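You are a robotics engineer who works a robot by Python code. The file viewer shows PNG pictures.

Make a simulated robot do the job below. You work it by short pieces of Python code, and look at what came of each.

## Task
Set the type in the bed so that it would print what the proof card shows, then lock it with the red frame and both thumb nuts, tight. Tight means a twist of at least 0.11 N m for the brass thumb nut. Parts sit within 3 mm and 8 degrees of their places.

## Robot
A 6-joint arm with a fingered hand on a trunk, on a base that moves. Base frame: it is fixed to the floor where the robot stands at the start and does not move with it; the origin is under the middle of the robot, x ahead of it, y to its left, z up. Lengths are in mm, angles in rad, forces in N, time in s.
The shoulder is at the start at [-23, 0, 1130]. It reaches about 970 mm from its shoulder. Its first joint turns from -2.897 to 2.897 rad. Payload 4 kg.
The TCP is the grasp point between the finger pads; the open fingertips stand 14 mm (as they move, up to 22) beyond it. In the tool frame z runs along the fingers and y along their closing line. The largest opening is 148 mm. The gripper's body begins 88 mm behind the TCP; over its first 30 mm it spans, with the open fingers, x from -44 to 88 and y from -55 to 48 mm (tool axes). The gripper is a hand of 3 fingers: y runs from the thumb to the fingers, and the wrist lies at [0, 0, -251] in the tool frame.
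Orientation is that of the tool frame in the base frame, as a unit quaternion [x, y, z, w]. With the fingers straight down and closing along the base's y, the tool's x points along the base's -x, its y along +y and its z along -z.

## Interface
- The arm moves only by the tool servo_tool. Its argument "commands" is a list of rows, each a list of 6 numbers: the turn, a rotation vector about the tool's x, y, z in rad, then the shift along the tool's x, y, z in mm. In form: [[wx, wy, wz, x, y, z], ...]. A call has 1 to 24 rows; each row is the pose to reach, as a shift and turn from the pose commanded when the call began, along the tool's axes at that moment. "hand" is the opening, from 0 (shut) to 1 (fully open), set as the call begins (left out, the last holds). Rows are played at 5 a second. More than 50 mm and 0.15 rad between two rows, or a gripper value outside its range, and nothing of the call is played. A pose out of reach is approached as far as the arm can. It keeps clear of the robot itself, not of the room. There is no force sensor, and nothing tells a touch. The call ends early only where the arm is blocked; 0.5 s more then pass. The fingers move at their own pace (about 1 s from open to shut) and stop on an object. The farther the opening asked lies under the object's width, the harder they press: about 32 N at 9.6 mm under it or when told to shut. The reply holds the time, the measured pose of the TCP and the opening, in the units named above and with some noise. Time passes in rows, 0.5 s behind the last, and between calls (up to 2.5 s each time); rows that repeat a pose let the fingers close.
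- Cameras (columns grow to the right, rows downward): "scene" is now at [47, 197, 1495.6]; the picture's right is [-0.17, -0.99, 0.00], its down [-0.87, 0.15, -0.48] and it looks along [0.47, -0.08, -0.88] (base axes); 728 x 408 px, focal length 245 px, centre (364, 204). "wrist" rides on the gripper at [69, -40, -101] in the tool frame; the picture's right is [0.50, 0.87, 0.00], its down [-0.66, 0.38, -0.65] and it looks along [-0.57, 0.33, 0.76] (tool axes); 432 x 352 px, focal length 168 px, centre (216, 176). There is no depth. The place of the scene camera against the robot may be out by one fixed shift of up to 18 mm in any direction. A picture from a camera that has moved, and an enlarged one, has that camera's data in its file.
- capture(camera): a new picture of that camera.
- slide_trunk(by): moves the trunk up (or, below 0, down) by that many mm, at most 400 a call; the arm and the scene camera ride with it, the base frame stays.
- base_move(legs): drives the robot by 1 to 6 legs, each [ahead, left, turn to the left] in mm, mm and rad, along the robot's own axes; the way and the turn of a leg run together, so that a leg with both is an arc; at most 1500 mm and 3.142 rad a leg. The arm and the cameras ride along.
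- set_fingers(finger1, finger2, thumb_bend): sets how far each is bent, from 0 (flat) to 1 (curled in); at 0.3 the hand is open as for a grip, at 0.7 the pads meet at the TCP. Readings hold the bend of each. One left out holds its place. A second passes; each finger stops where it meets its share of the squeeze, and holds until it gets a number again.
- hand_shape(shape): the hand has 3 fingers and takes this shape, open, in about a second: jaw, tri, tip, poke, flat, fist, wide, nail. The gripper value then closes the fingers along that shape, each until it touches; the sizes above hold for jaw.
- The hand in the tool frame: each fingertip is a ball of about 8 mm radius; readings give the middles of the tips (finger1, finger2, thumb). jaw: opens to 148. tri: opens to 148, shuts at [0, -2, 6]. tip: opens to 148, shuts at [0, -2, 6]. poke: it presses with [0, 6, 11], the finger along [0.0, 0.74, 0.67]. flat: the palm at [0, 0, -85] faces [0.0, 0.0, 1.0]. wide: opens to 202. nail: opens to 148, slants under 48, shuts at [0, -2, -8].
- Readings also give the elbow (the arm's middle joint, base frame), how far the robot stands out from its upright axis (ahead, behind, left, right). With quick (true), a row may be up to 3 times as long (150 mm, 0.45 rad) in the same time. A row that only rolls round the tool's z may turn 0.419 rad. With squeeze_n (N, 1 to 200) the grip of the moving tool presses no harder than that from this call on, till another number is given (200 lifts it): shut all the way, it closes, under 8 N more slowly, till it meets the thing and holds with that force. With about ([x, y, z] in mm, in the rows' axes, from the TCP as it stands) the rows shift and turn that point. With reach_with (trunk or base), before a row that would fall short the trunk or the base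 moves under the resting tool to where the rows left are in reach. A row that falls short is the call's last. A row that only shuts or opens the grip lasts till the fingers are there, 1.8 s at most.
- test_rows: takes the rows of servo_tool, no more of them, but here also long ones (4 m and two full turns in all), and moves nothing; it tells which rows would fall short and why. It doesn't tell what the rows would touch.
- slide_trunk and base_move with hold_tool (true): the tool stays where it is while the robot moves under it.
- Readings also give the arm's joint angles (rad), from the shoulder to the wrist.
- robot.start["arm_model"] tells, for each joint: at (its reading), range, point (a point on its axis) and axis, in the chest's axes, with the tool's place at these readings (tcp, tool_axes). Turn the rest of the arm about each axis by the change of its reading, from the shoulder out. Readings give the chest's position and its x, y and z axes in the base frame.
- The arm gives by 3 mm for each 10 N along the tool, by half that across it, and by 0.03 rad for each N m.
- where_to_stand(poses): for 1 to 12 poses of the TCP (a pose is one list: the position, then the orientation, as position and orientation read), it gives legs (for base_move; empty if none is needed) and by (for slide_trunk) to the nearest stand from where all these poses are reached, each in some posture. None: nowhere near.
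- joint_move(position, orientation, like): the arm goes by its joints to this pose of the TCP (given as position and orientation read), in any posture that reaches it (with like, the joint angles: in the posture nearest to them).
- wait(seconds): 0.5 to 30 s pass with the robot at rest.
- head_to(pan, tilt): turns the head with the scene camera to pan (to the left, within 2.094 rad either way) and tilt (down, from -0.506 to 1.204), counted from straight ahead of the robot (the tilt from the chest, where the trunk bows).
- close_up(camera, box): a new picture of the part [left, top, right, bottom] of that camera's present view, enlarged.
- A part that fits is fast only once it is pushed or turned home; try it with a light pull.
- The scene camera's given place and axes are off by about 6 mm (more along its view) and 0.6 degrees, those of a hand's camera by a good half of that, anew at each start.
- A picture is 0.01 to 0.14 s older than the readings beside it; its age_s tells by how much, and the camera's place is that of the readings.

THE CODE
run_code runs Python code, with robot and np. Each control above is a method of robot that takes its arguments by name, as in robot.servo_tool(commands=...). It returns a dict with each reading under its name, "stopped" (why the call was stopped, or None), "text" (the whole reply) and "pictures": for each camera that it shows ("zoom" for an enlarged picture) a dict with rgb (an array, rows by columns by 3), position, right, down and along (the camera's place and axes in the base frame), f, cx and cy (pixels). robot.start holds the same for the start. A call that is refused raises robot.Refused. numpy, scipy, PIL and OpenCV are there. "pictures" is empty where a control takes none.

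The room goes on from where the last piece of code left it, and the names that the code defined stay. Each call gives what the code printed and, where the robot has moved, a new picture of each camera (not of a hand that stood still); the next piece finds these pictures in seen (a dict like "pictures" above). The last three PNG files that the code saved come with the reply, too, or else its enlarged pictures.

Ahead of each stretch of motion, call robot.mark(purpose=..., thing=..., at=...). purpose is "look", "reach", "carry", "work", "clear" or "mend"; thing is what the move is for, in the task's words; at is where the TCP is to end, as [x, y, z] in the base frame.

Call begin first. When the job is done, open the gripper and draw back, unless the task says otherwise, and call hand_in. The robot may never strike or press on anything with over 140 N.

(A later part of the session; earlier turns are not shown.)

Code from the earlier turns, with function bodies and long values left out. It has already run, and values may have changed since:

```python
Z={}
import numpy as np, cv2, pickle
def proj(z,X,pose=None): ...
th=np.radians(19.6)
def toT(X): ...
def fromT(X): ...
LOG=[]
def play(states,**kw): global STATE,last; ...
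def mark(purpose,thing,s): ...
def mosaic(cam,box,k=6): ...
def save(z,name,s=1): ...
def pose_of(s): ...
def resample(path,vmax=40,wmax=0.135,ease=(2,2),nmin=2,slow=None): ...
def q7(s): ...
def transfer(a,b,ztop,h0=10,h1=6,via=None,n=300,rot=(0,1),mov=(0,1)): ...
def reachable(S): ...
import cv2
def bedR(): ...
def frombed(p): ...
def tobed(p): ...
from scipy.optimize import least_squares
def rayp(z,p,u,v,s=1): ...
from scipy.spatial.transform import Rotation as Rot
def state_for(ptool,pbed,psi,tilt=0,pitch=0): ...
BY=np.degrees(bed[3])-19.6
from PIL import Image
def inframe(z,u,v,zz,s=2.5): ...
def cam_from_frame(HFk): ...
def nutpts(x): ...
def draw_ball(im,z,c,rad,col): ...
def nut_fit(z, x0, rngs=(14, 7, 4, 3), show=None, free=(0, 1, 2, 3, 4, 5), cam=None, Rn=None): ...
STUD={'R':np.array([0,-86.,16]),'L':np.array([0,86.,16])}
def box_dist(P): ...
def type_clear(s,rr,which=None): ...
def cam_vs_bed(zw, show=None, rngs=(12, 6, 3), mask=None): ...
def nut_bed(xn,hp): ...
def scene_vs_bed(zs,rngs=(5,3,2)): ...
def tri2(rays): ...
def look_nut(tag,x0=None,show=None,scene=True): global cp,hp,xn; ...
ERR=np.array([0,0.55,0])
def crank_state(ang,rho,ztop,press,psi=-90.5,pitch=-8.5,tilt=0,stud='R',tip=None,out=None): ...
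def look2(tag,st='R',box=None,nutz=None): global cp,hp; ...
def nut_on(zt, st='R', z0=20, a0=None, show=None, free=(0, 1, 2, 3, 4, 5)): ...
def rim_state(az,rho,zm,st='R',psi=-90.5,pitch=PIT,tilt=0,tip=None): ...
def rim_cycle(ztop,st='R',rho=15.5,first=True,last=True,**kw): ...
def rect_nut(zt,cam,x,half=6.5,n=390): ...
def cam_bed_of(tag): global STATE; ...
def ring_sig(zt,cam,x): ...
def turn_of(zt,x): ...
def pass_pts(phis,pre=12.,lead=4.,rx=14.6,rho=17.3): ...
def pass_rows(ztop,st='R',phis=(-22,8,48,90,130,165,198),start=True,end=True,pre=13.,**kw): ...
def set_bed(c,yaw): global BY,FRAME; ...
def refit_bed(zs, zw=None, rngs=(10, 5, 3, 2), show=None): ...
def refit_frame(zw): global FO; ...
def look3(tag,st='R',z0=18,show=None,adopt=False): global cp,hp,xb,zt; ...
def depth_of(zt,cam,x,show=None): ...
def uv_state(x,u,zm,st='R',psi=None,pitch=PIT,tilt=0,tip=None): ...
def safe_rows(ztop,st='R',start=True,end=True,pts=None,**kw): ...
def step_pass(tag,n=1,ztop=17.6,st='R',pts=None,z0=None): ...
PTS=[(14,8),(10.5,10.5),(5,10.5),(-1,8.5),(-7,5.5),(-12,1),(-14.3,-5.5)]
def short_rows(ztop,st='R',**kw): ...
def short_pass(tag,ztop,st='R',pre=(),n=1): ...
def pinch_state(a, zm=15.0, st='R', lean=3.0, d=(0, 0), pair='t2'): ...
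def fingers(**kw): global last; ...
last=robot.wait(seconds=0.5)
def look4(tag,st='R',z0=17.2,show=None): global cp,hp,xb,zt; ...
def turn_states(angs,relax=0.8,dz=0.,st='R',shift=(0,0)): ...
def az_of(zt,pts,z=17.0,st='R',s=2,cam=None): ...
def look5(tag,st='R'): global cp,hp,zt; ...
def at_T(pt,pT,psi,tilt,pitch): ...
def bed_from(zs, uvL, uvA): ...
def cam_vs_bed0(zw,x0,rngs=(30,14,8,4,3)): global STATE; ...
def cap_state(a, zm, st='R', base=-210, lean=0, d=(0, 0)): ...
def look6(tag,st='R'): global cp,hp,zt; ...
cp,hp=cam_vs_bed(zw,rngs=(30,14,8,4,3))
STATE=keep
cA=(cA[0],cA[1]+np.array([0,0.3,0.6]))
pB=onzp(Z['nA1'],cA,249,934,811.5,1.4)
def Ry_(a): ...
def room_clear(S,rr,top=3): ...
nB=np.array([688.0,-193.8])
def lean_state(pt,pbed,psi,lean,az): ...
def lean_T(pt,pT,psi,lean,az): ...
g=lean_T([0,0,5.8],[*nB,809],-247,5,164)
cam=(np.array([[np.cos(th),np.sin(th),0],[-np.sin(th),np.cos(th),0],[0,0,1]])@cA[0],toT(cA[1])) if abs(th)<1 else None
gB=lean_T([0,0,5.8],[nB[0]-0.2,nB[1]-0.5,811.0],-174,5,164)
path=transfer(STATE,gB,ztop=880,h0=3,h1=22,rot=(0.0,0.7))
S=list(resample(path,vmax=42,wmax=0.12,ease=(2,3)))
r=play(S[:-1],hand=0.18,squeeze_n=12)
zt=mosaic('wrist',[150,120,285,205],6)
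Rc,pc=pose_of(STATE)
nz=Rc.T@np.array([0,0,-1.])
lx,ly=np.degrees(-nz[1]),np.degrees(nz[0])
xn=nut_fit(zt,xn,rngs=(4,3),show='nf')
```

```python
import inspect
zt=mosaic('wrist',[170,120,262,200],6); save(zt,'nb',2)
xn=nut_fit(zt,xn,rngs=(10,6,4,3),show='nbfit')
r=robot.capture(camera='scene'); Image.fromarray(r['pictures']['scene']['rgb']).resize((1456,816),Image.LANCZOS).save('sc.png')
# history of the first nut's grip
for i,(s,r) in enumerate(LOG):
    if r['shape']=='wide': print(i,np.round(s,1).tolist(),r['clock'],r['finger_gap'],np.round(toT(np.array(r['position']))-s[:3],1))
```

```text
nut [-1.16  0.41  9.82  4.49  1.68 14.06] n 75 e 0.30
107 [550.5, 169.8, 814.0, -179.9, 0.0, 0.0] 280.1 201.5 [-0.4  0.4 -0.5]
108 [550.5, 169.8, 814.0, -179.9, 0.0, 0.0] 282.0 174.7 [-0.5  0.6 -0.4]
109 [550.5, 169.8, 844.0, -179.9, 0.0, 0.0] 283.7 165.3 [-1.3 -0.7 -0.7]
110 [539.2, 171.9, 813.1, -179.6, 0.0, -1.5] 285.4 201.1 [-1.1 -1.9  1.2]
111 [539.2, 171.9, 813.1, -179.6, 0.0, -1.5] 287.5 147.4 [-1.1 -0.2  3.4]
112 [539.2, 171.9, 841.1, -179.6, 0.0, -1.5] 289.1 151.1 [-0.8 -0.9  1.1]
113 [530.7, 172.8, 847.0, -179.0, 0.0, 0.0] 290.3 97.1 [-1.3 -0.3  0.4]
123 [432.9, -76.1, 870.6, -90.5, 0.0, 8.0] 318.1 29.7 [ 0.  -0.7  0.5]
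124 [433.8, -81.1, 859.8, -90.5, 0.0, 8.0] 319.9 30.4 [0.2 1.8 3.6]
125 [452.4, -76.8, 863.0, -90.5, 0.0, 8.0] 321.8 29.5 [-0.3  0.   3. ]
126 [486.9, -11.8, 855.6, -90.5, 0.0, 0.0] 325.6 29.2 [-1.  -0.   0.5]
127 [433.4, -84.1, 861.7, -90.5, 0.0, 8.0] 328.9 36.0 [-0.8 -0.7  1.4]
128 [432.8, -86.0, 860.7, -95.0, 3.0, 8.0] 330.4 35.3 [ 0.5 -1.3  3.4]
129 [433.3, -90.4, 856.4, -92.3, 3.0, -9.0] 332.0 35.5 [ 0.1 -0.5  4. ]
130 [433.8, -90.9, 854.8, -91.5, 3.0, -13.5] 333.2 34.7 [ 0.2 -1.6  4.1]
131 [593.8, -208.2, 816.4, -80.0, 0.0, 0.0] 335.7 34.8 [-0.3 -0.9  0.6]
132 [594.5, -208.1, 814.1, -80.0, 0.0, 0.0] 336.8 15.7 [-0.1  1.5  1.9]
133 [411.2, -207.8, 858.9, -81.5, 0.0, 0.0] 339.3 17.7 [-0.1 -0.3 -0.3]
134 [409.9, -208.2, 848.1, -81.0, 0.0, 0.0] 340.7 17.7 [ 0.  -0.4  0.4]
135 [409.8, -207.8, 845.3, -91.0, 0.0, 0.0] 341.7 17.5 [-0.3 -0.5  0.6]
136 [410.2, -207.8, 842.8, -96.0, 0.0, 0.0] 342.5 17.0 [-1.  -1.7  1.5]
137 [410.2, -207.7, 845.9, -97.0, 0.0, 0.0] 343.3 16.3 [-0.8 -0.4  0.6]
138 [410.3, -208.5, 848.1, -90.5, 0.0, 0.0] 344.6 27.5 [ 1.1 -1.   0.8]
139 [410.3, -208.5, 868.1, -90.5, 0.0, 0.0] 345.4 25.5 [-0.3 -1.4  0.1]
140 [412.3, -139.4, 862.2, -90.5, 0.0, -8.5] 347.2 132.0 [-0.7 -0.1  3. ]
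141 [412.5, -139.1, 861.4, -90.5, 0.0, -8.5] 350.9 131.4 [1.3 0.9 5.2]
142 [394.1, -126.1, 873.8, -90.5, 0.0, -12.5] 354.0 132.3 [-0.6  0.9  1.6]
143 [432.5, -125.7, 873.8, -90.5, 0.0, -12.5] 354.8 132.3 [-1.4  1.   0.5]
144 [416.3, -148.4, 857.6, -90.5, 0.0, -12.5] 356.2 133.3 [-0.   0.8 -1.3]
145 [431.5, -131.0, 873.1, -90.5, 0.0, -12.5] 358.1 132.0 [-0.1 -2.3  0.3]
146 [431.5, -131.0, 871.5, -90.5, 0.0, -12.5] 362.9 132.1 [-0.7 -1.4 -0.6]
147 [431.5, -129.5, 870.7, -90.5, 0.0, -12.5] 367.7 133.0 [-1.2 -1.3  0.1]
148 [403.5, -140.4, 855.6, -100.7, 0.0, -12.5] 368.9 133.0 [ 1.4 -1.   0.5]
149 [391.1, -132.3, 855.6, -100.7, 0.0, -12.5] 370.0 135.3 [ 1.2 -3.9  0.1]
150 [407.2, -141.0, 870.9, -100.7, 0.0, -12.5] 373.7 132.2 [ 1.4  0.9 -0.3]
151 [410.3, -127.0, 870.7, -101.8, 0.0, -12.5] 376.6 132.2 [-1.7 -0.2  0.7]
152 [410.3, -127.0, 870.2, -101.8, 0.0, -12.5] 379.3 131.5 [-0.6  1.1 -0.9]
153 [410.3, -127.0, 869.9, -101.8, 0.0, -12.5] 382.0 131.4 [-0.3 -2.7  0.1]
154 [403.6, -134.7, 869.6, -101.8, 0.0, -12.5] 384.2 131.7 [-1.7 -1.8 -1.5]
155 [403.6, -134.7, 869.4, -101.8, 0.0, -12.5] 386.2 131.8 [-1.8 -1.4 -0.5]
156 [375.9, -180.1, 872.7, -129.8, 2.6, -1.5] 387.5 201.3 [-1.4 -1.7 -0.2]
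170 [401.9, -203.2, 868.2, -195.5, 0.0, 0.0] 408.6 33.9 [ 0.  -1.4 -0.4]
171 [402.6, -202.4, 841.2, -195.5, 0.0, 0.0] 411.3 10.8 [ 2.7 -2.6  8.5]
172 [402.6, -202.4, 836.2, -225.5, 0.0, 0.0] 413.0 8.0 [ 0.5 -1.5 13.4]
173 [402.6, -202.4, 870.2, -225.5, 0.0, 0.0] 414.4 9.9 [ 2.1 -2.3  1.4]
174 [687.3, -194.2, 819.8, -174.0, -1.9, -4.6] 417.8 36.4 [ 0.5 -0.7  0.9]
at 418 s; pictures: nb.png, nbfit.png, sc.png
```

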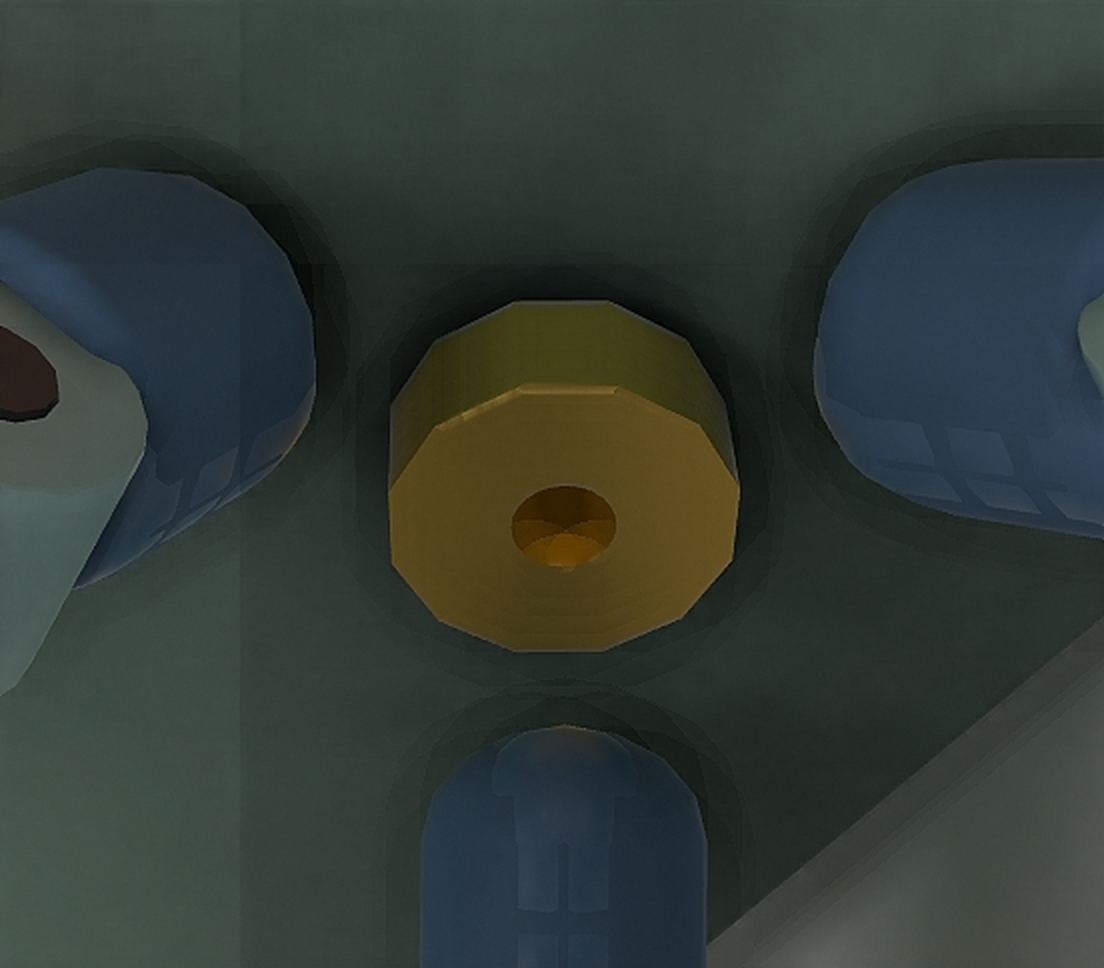

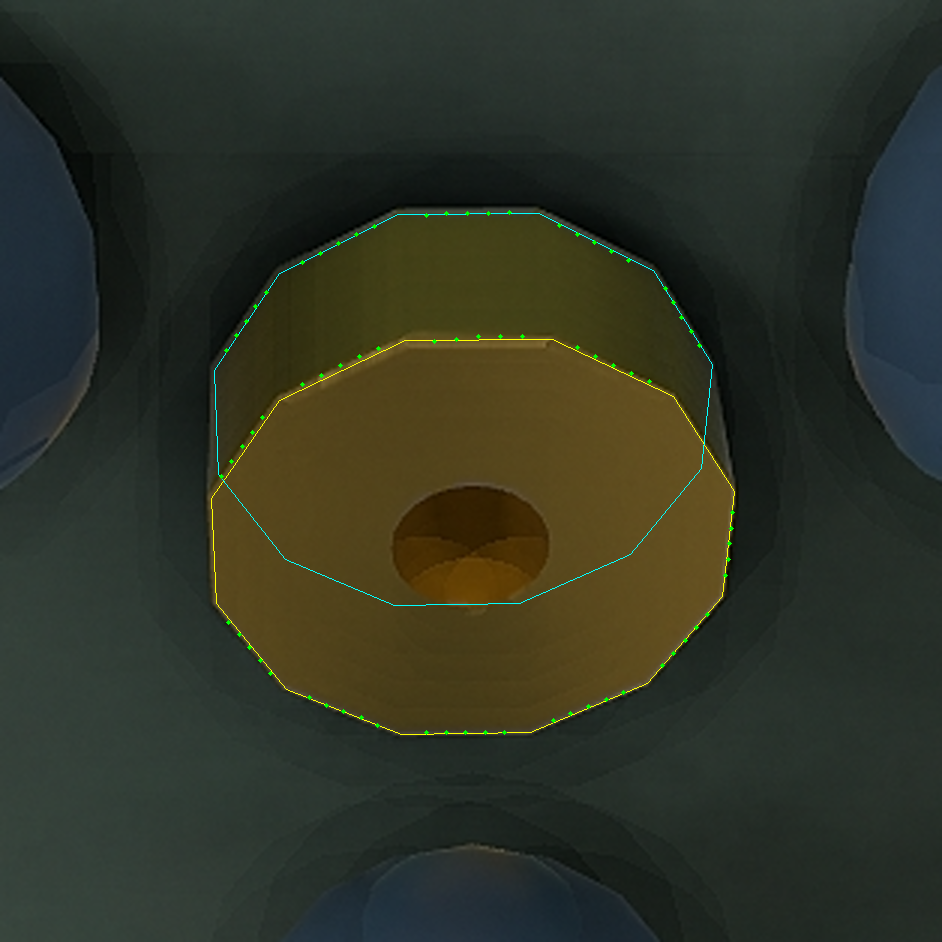

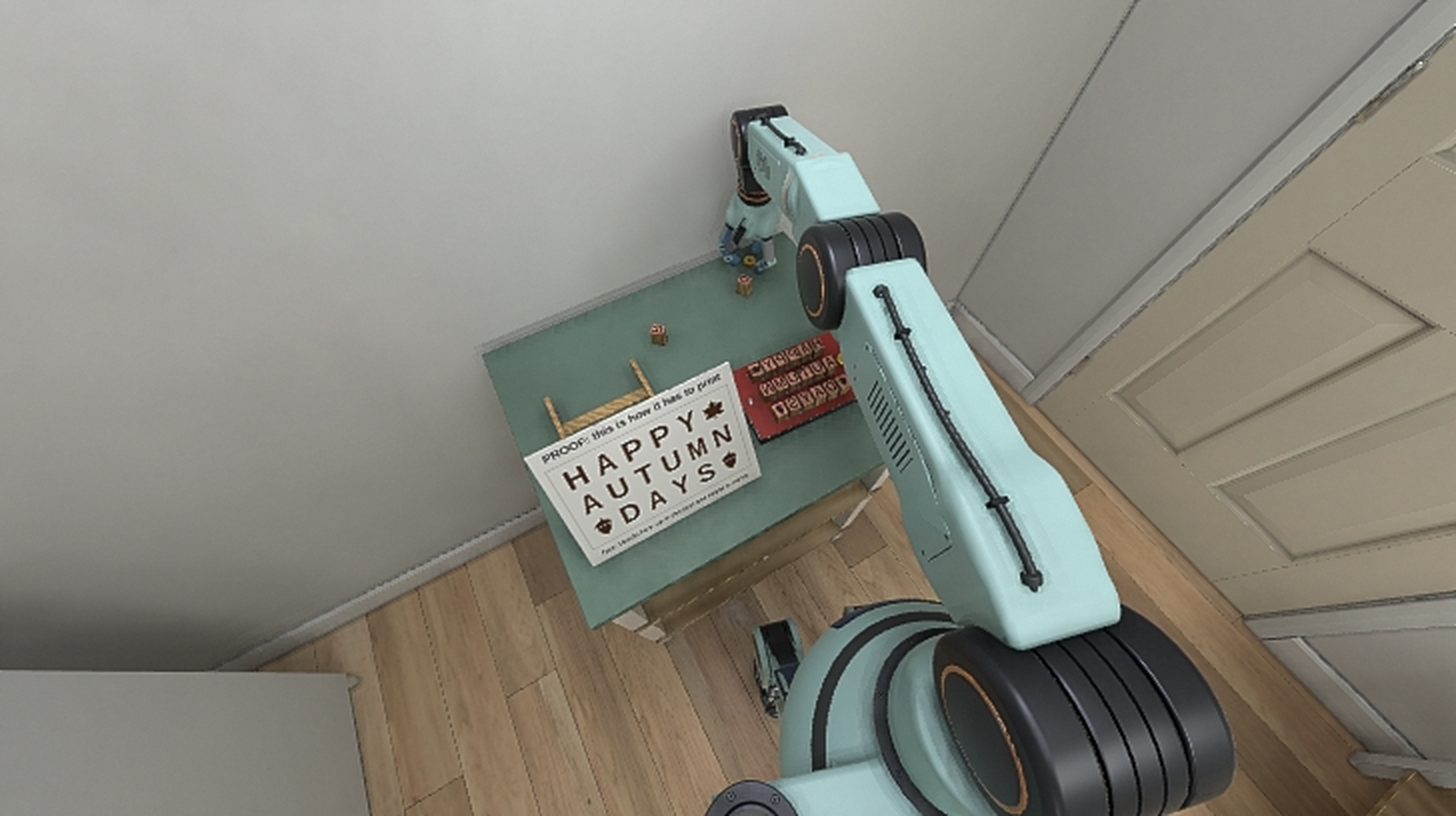

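```python
Rc,pc=pose_of(STATE)
g=STATE.copy(); d=Rc@np.array([-0.9,0.3,0]); d[2]=0
g[:3]=toT(pc+d+[0,0,-5.3])
print(g,reachable([g]))
mark('reach','second brass thumb nut',g)
play([(STATE+g)/2,g])
print(np.round(toT(np.array(last['position']))-g[:3],1),last['fingertips'])
play([g,g,g],hand=0,squeeze_n=12)
print(np.round(toT(np.array(last['position']))-g[:3],1),last['fingertips'],last['finger_gap'])
zt=mosaic('wrist',[170,120,262,200],6); save(zt,'nb',2)
xn=nut_fit(zt,[-0.3,0.1,5.5,4.5,1.7,14],rngs=(14,8,4,3),show='nbfit')
```

```text
[ 687.7  -195.02  814.48 -174.     -1.87   -4.64] every row is in reach
[-0.7  0.4  1.5] [[22.2, 12.6, 6.3], [-22.1, 13.8, 6.1], [-0.5, -25.2, 5.2]]
[-0.8  0.2  1.7] [[13.9, 8.4, 5.6], [-13.7, 8.3, 5.5], [-0.4, -16.5, 4.8]] 18.6
 nut [-1.75 -0.2   4.74  2.31  1.89 13.6 ] n 51 e 0.37
at 420 s; pictures: scene, wrist, nb.png, nbfit.png
```

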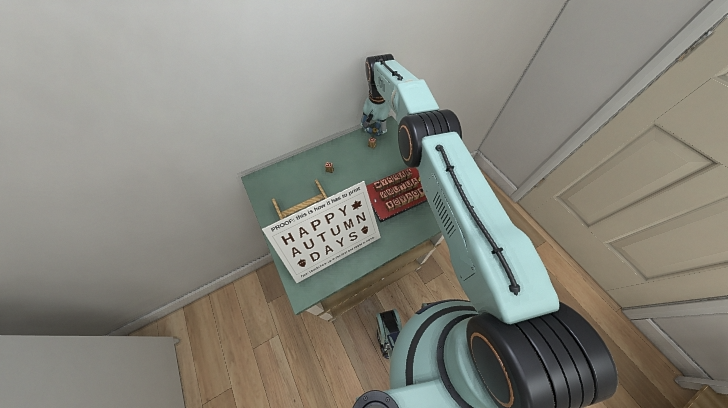

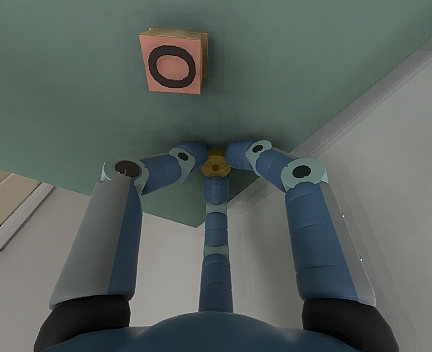

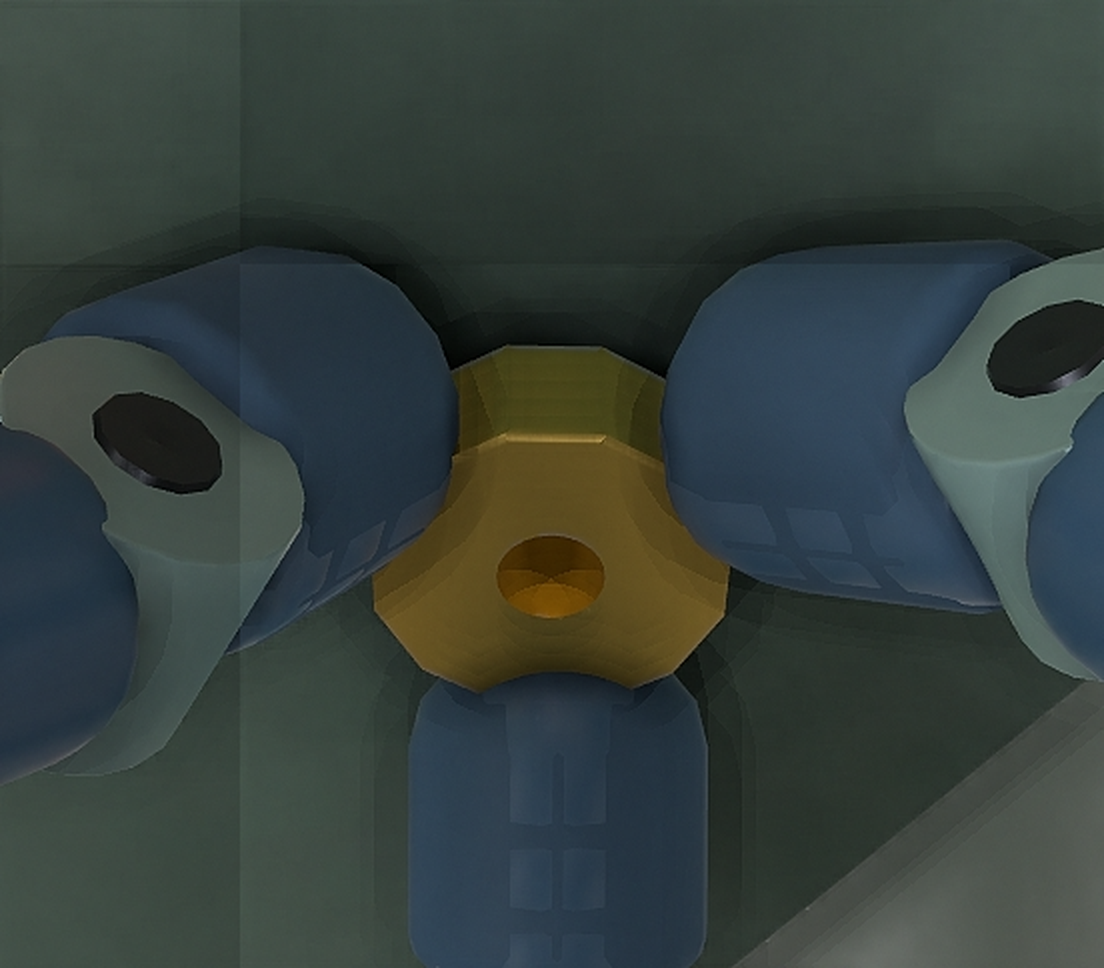

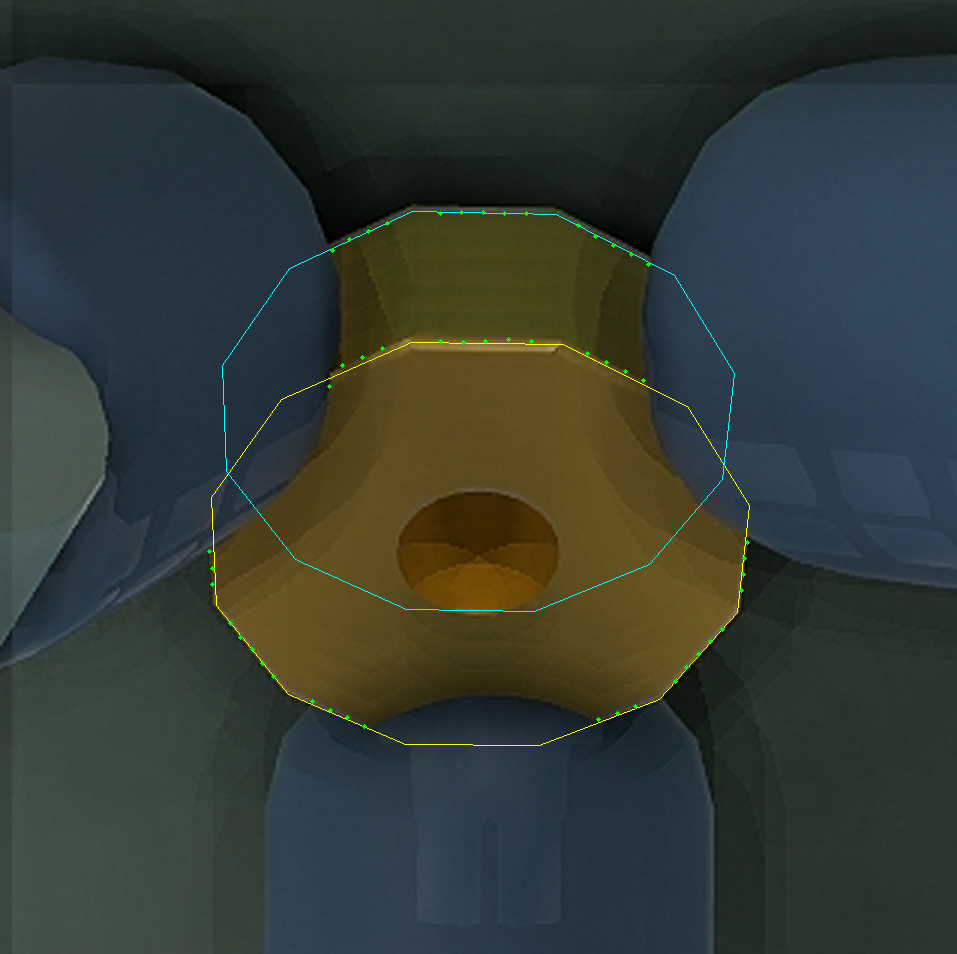

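```python
ax=Rot.from_rotvec(np.radians([xn[3],xn[4],0])).as_matrix()@np.array([0,0,1.])
PN=xn[:3]+12.2*ax; print(PN,BY)
def level_tp(xn):
    ax=Rot.from_rotvec(np.radians([xn[3],xn[4],0])).as_matrix()@np.array([0,0,1.])
    s=least_squares(lambda y:(pose_of(np.r_[0,0,0,-35,y])[0]@ax)[:2],[0,0]); return s.x
tp=level_tp(xn); print('level tilt,pitch',tp)
for psi in (-33,-37,-41):
  for t_,p_ in (tp,(-1.87,-4.64),(-2.5,-3.5)):
    out=[]
    for zb in (38,30,23,11):
        s=state_for(PN,np.r_[STUD['L'][:2],zb],psi,t_,p_)
        out.append((room_clear([s],(17,17,17),1)[0][0],np.round(type_clear(s,(17,17,17))[0],1).tolist()))
    print(psi,np.round([t_,p_],1),out,round(q7(s),2))
# rim passes with finger 2
def uvL(x,u,zm,psi=None,lean=12.5,tip=np.array([-64.5,37.2,5.7])):
    psi=BY-30 if psi is None else psi
    p=np.r_[STUD['L'][:2]-np.array([x,-u]),zm]
    return lean_state(tip,p-np.array([0.2,0.7,0.2]),psi,lean,psi+120)
for psi in (BY-30,BY-40,BY-50):
    S=[uvL(20.5,6,18,psi)]+[uvL(x,u,15,psi) for x,u in PTS]+[uvL(-20,-7,21,psi),uvL(-10,-3,32,psi),uvL(18,4,32,psi),uvL(5,21,16,psi),uvL(13,13,29,psi)]
    print(round(psi),[room_clear([s],(75,75,75),1)[0][0] for s in S],reachable(S))
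    print([np.round(type_clear(s,(75,75,75))[0],1).tolist() for s in S[:8]])
```

```text
[-1.35 -0.69 16.92] -3.0552379515688948
level tilt,pitch [-1.89 -2.31]
-33 [-1.9 -2.3] [(1.1, [16.8, 34.6, 15.8]), (2.4, [10.0, 30.8, 8.9]), (4.1, [5.1, 28.4, 3.9]), (7.8, [-0.6, 27.3, 1.3])] -153.9
-33 [-1.9 -4.6] [(4.8, [17.0, 34.6, 15.2]), (6.2, [10.1, 30.7, 8.3]), (8.1, [5.0, 28.3, 3.4]), (11.9, [-0.1, 27.0, 1.3])] -154.49
-33 [-2.5 -3.5] [(3.7, [16.7, 34.6, 15.4]), (5.0, [9.9, 30.7, 8.5]), (6.6, [4.9, 28.3, 3.5]), (10.2, [-0.6, 27.0, 1.2])] -154.54
-37 [-1.9 -2.3] [(1.7, [17.5, 34.7, 15.4]), (3.1, [10.9, 30.8, 8.3]), (5.0, [6.2, 28.5, 3.0]), (8.8, [-0.0, 27.3, 0.2])] -149.93
-37 [-1.9 -4.6] [(5.7, [17.6, 34.6, 14.7]), (7.2, [10.9, 30.7, 7.6]), (9.1, [6.1, 28.3, 2.4]), (13.0, [0.3, 27.0, 0.1])] -150.62
-37 [-2.5 -3.5] [(4.4, [17.3, 34.6, 15.0]), (5.7, [10.7, 30.7, 7.8]), (7.5, [6.0, 28.3, 2.6]), (11.2, [-0.2, 27.1, 0.0])] -150.61
-41 [-1.9 -2.3] [(2.4, [18.1, 34.6, 15.0]), (4.0, [11.8, 30.8, 7.7]), (5.9, [7.4, 28.4, 2.1]), (9.8, [1.0, 27.3, -0.9])] -145.96
-41 [-1.9 -4.6] [(6.8, [18.2, 34.6, 14.2]), (8.2, [11.7, 30.6, 7.0]), (10.2, [7.2, 28.2, 1.5]), (13.0, [1.1, 27.0, -1.1])] -146.73
-41 [-2.5 -3.5] [(5.2, [18.0, 34.6, 14.5]), (6.6, [11.6, 30.7, 7.3]), (8.4, [7.2, 28.3, 1.7]), (12.2, [0.7, 27.0, -1.1])] -146.67
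-33 [31.7, 34.8, 33.1, 33.3, 35.1, 35.1, 37.6, 43.2, 45.6, 47.5, 30.2, 25.3, 28.1] every row is in reach
[[31.2, 18.7, 7.1], [24.1, 19.7, 4.1], [20.9, 21.9, 4.4], [16.1, 21.9, 6.5], [11.2, 19.9, 10.3], [7.1, 16.9, 15.1], [4.9, 12.4, 19.4], [4.2, 6.2, 21.4]]
-43 [32.1, 34.9, 33.1, 33.4, 34.8, 34.8, 37.4, 43.1, 45.6, 47.4, 30.6, 23.9, 28.3] every row is in reach
[[48.1, 18.7, 8.2], [41.0, 19.6, 4.1], [37.7, 21.9, 4.2], [32.4, 21.9, 4.2], [26.8, 19.9, 4.1], [21.3, 16.9, 4.1], [16.9, 12.4, 5.1], [14.9, 6.3, 6.1]]
-53 [32.6, 34.1, 31.8, 32.5, 34.6, 34.7, 37.5, 43.2, 45.8, 47.1, 31.0, 22.1, 27.6] every row is in reach
[[62.9, 18.8, 7.1], [55.9, 19.5, 4.1], [52.5, 21.8, 4.2], [47.1, 21.8, 5.7], [41.3, 19.8, 5.5], [35.6, 16.8, 4.1], [30.8, 12.4, 4.1], [28.7, 6.3, 4.2]]
at 420 s; pictures: scene, wrist
```

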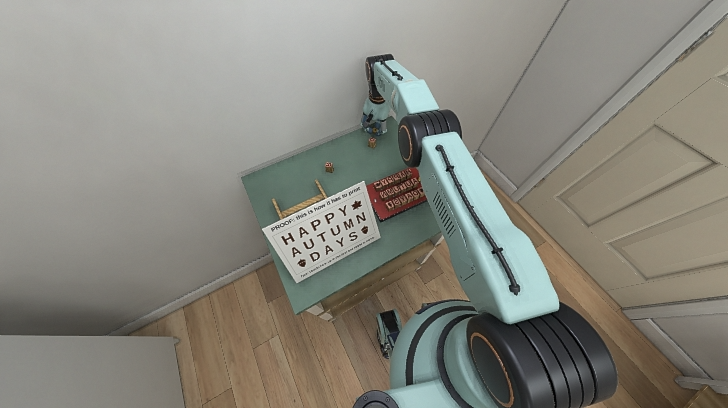

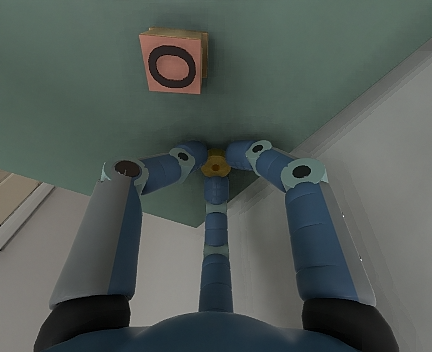

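```python
TPL=(-2.3,-3.6); PSL=-35.
hv=state_for(PN,np.r_[STUD['L'][:2],23.5]-ERR,PSL,*TPL)
v1=state_for(PN,np.r_[STUD['L'][:2]+[14,-6],37],PSL-1,*TPL)
a=STATE.copy(); a1=a+[0,0,7,0,0,0]; a2=a+[-2,0,18,0,0,0]
from scipy.interpolate import CubicSpline, PchipInterpolator
K=np.array([a,a1,a2,[668,-186,862,-166,-2,-5],[600,-150,885,-125,-2,-4.5],[520,-92,888,-74,-2.2,-4],[460,-50,882,-42,-2.3,-3.6],v1,hv+[2,-1,5,0,0,0],hv])
d=np.r_[0,np.cumsum(np.linalg.norm(np.diff(K[:,:3],axis=0),axis=1))]
path=PchipInterpolator(d,K)(np.linspace(0,d[-1],400))
S=resample(path,vmax=40,wmax=0.2,ease=(3,4))
print(len(S)); 
for s in S: print(np.round(s,1),room_clear([s],(17,17,17),1),np.round(type_clear(s,(17,17,17))[0].min(),1),np.round(tobed(pose_of(s)[1]+pose_of(s)[0]@PN),1))
print(reachable(S[:24]))
```

```text
18
[ 687.6 -195.   823.9 -174.    -1.9   -4.6] [(24.8, 'O', 0, 16)] 166.9 [284.1 -64.8 -12.6]
[ 682.3 -193.9  841.9 -173.1   -1.9   -4.7] [(26.7, 'O', 0, 15)] 164.6 [278.9 -64.    5.4]
[ 667.6 -185.8  862.3 -165.8   -2.    -5. ] [(24.8, 'O', 0, 0)] 156.7 [264.1 -56.5  25.8]
[ 648.2 -176.   873.  -155.    -2.    -4.9] [(24.9, 'O', 0, 0)] 146.0 [244.5 -47.5  36.5]
[ 630.6 -167.   879.3 -144.2   -2.    -4.8] [(31.2, 'O', 0, 0)] 137.9 [226.6 -39.2  42.7]
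[ 613.3 -157.8  883.3 -133.3   -2.    -4.6] [(36.3, 'O', 0, 7)] 130.9 [209.  -30.5  46.8]
[ 596.  -147.5  885.3 -122.5   -2.    -4.5] [(38.5, 'O', 0, 7)] 120.6 [191.3 -20.9  48.8]
[ 579.2 -136.2  886.3 -111.7   -2.    -4.4] [(44.0, 'O', 0, 7)] 100.8 [173.9 -10.1  49.8]
[ 562.7 -124.1  887.1 -100.9   -2.1   -4.3] [(55.5, 'O', 0, 7)] 83.1 [156.8   1.4  50.6]
[ 546.1 -111.5  887.6  -90.1   -2.1   -4.2] [(72.7, 'O', 0, 7)] 67.5 [139.5  13.5  51.1]
[528.9 -98.4 888.  -79.3  -2.2  -4.1] [(91.2, 'O', 0, 14)] 53.5 [121.4  25.9  51.4]
[510.8 -85.1 887.8 -68.4  -2.2  -3.9] [(99.4, 'card', 0, 22)] 39.9 [102.4  38.6  51.3]
[493.7 -71.4 886.5 -57.6  -2.3  -3.8] [(76.5, 'card', 0, 22)] 29.1 [84.4 51.6 50. ]
[473.7 -57.  884.  -46.8  -2.3  -3.6] [(52.2, 'card', 0, 22)] 23.6 [63.4 65.1 47.5]
[447.8 -46.  879.9 -39.3  -2.3  -3.6] [(30.0, 'card', 0, 22)] 18.5 [36.7 74.8 43.4]
[426.7 -40.2 874.1 -36.2  -2.3  -3.6] [(17.9, 'card', 0, 23)] 12.8 [15.2 79.6 37.6]
[414.8 -35.1 866.6 -35.   -2.3  -3.6] [(8.5, 'card', 0, 23)] 8.2 [ 3.  84.  30.1]
[411.6 -33.5 860.  -35.   -2.3  -3.6] [(7.4, 'card', 0, 23)] 3.0 [-0.2 85.4 23.5]
every row is in reach
at 420 s; pictures: scene, wrist
```

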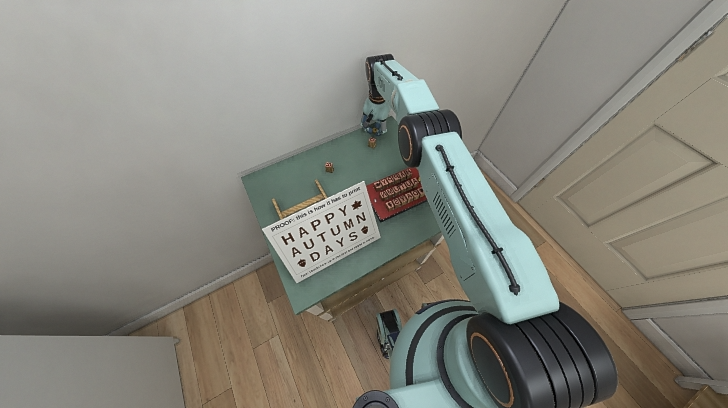

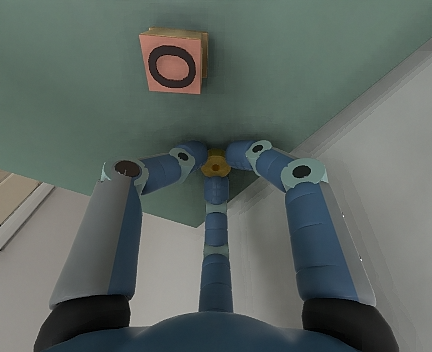

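```python
S=resample(path,vmax=40,wmax=0.14,ease=(3,4)); print(len(S),np.round(S[0],1),np.round(S[1],1))
mark('carry','second brass thumb nut',hv)
play(S)
print(np.round(toT(np.array(last['position']))-STATE[:3],1),last['fingertips'],last['finger_gap'])
t_,b_=look_nut('nB1',show='nbfit')
save(Z['nB1'],'nB1')
```

```text
23 [ 687.6 -195.   824.  -174.    -1.9   -4.6] [ 682.2 -193.9  842.1 -173.    -1.9   -4.7]
[ 0.1 -0.3 -0. ] [[13.9, 8.4, 5.6], [-15.0, 8.3, 5.2], [-0.4, -16.5, 4.8]] 18.5
 hand err (bed) [-1.34  0.17 -0.28] rot [-0.09  0.24  0.22] 158 54 e 1.13 0.23
 nut [-1.92  0.26  4.75  3.07  2.1  11.9 ] n 38 e 0.18
nB1s 6.00 times; it has an f, cx and cy of its own 1472.5 136.0 276.0
 nut top [-1.72 85.78 35.44] bottom [-1.85 85.86 23.24]
at 425 s; pictures: scene, wrist, nbfit.png, nB1s.png, nB1.png
```

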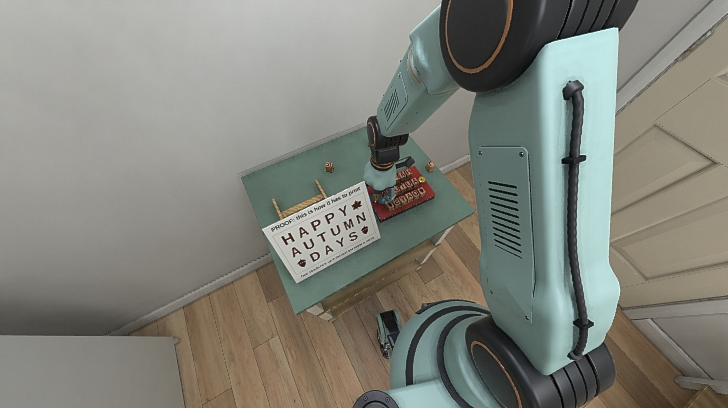

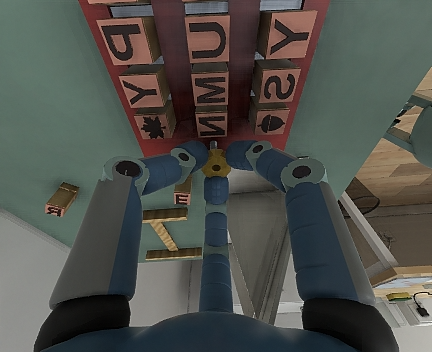

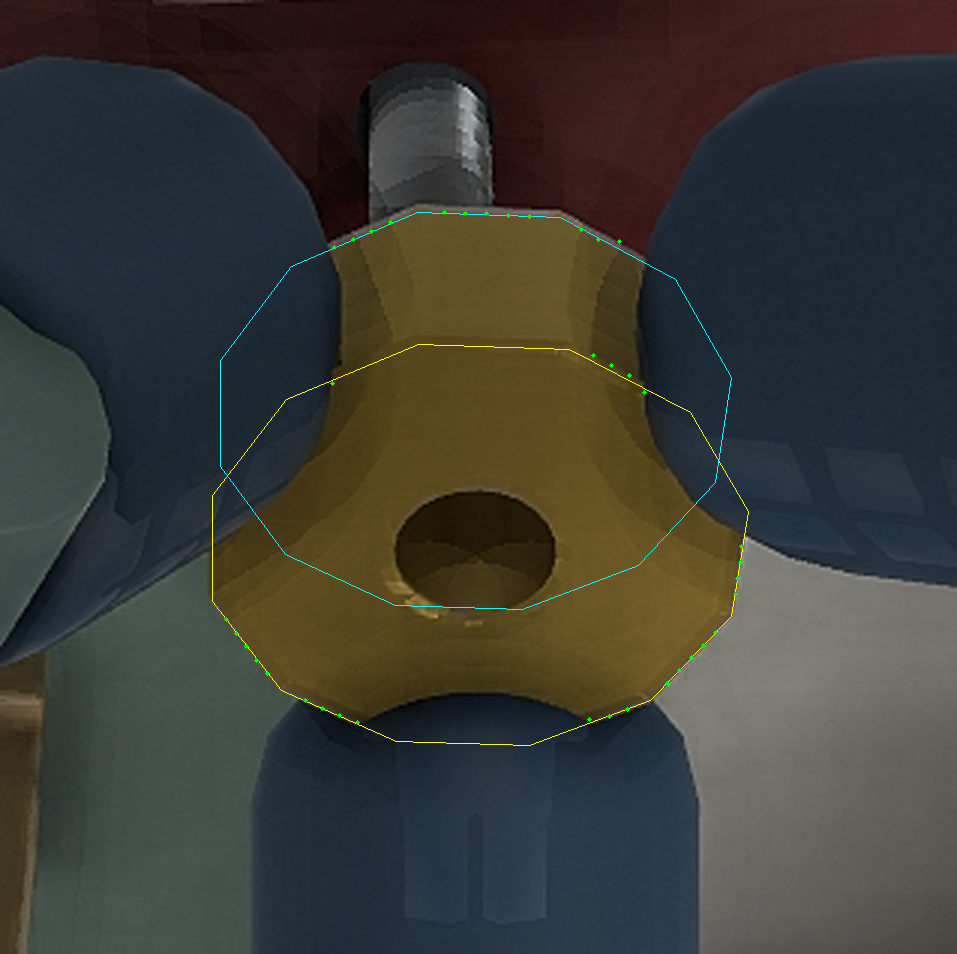

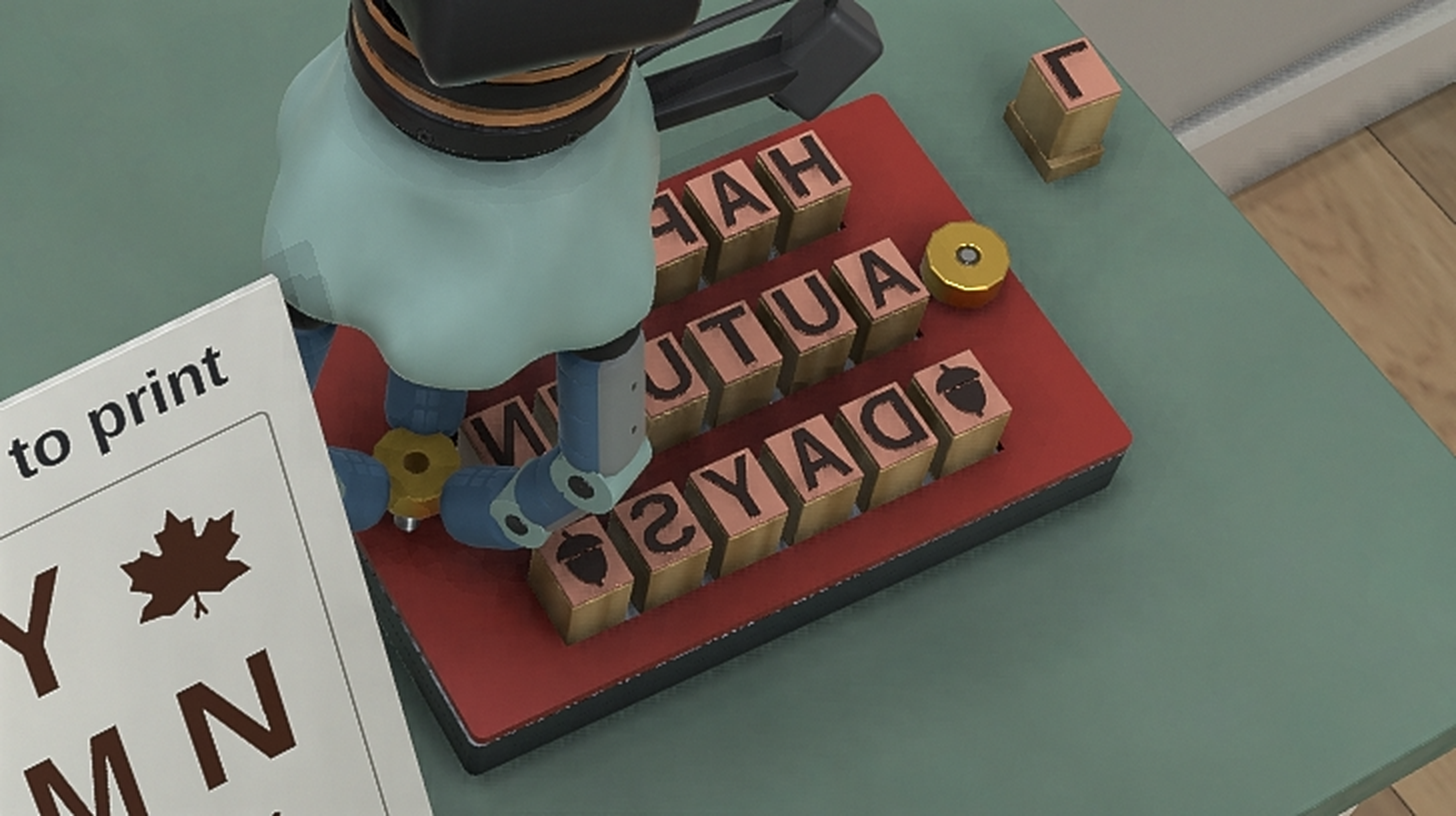

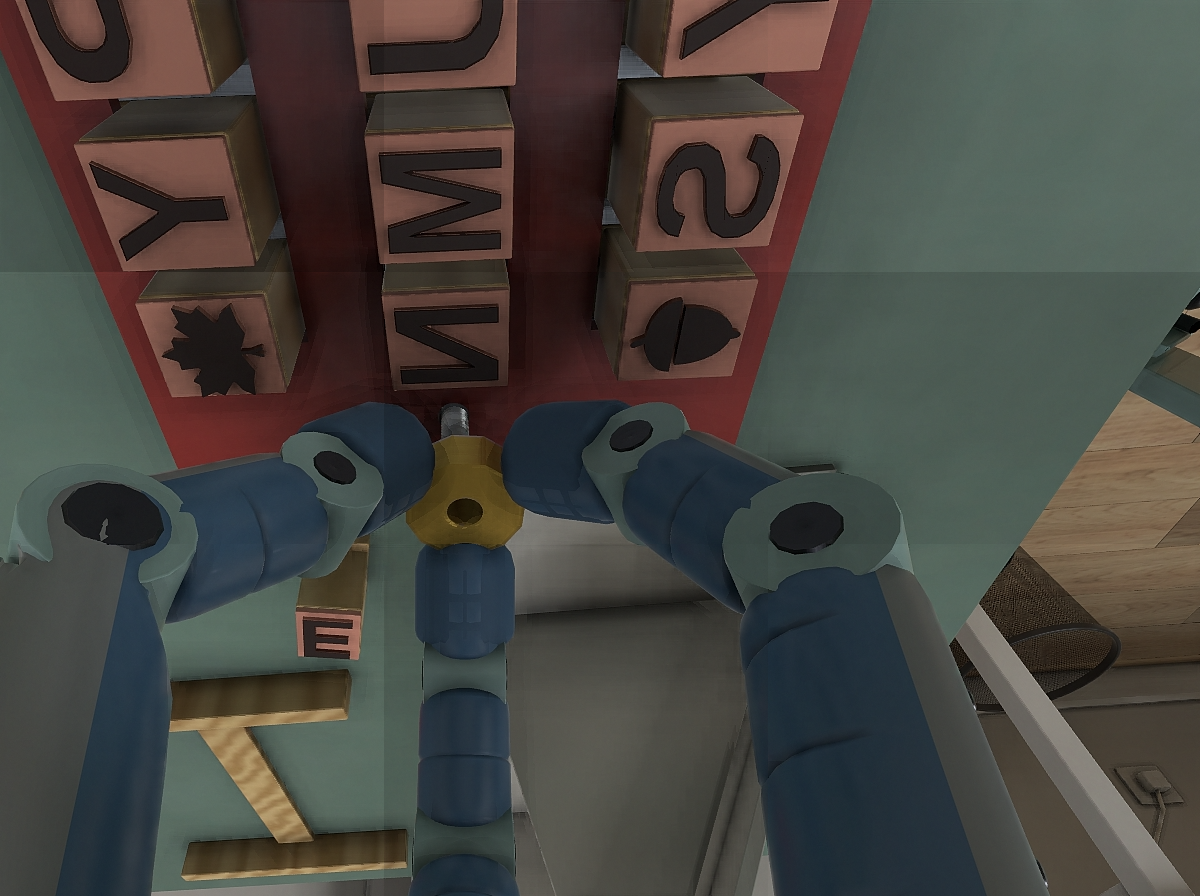

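```python
zt=mosaic('wrist',[180,128,252,186],6)
im=np.ascontiguousarray(cv2.resize(zt['rgb'],None,fx=3,fy=3,interpolation=cv2.INTER_CUBIC)); im=np.clip(im.astype(float)*1.6,0,255).astype(np.uint8)
an=np.radians(np.arange(0,361,10.))
for zz,rad,c in ((4,3.0,(0,255,0)),(10,3.0,(0,255,255)),(16.5,3.0,(255,255,0))):
    P=np.c_[STUD['L'][0]+rad*np.cos(an),STUD['L'][1]+rad*np.sin(an),np.full(an.size,zz)]
    q=proj(zt,frombed(P),cp); cv2.polylines(im,[np.round(q*3).astype(np.int32)],False,c,1)
Image.fromarray(im).save('stud.png')
x2=nut_fit(zt,[-1.75,-0.2,4.74,2.31,1.89,13.6],rngs=(6,4,3),free=(0,1,2)); nut_bed(x2,hp)
cp2,hp2=cam_vs_bed(mosaic('wrist',[0,0,432,264],4)); nut_bed(x2,hp2)
```

```text
nut [-1.86  0.14  4.67  2.31  1.89 13.6 ] n 40 e 0.37
 nut top [-1.66 85.66 35.51] bottom [-1.9  85.86 23.31]
 hand err (bed) [-1.31  0.19 -0.2 ] rot [0.11 0.27 0.18] 202 65 e 1.01 0.24
 nut top [-1.63 85.69 35.59] bottom [-1.87 85.93 23.39]
at 425 s; pictures: stud.png
```

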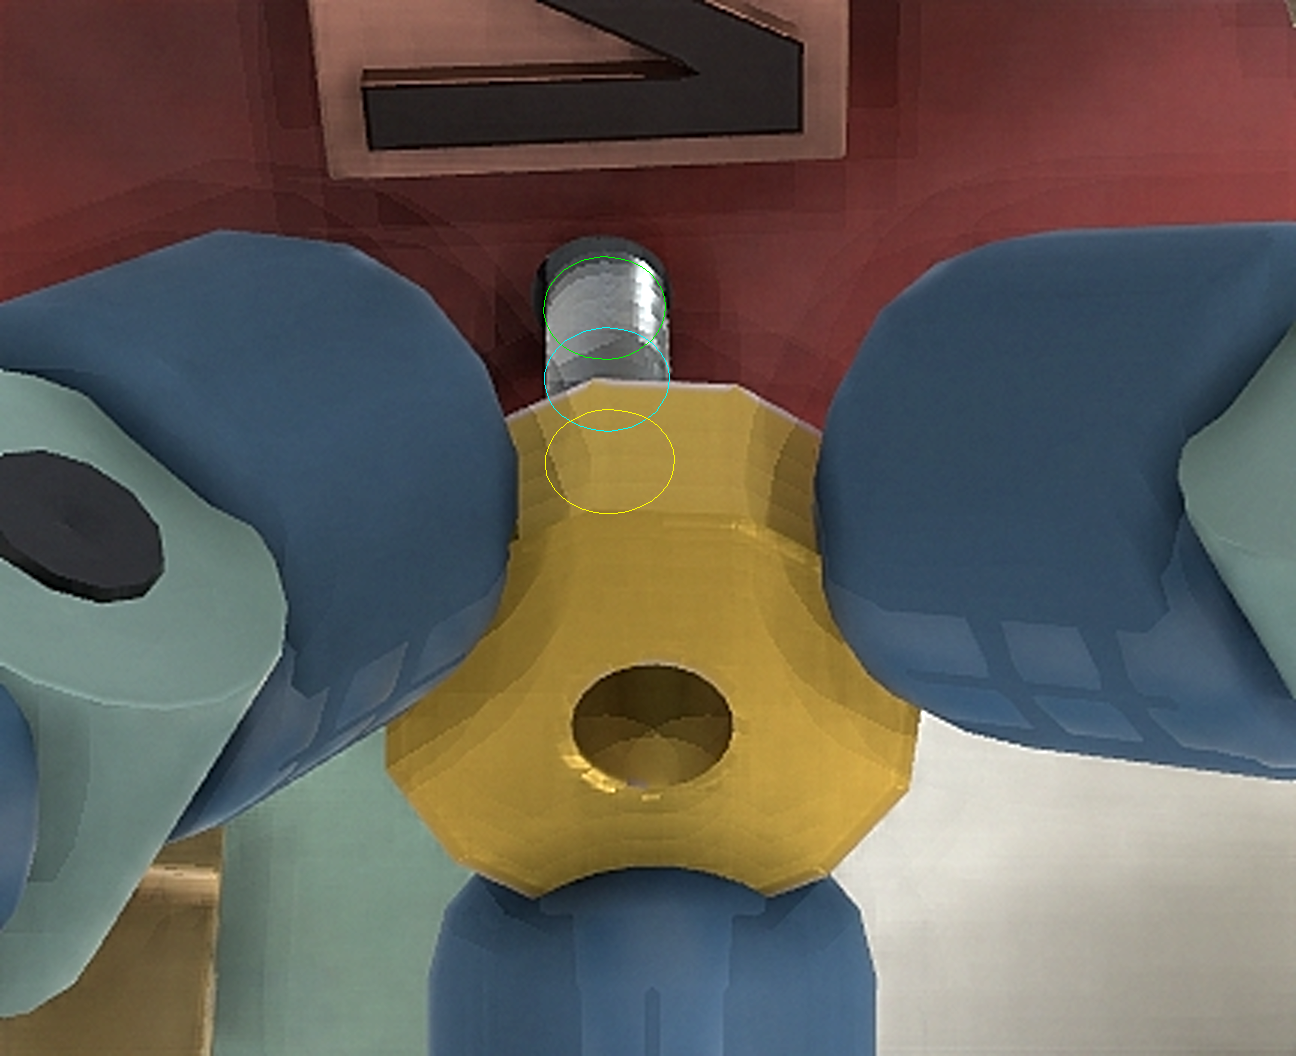

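```python
b_=np.array([-1.87,85.88,23.3])
dT=toT(bedR()@np.r_[STUD['L'][:2]-b_[:2]+[-0.05,0],0])
s0=STATE.copy(); s0[:3]+=dT
S=[s0+[0,0,dz,0,0,0] for dz in (-2,-4.5,-6.5,-8.5,-10.5,-11.8)]
mark('carry','second brass thumb nut',S[-1]); play(S)
print(np.round(toT(np.array(last['position']))-STATE[:3],1),last['fingertips'],last['finger_gap'])
t_,b_=look_nut('nB2',x0=x2,show='nbfit')
```

```text
[-0.7  0.1 -0. ] [[13.9, 8.4, 5.6], [-15.0, 8.3, 5.2], [-0.4, -16.5, 4.8]] 18.5
 hand err (bed) [-1.12  0.18  0.16] rot [-0.17  0.24  0.21] 174 49 e 0.98 0.20
 nut [-1.96  0.32  4.85  3.11  1.67 11.79] n 40 e 0.19
nB2s 6.00 times; it has an f, cx and cy of its own 1472.5 136.0 276.0
 nut top [ 0.03 85.97 23.98] bottom [-0.04 86.1  11.78]
at 427 s; pictures: scene, wrist, nB2z.png, nbfit.png, nB2s.png
```

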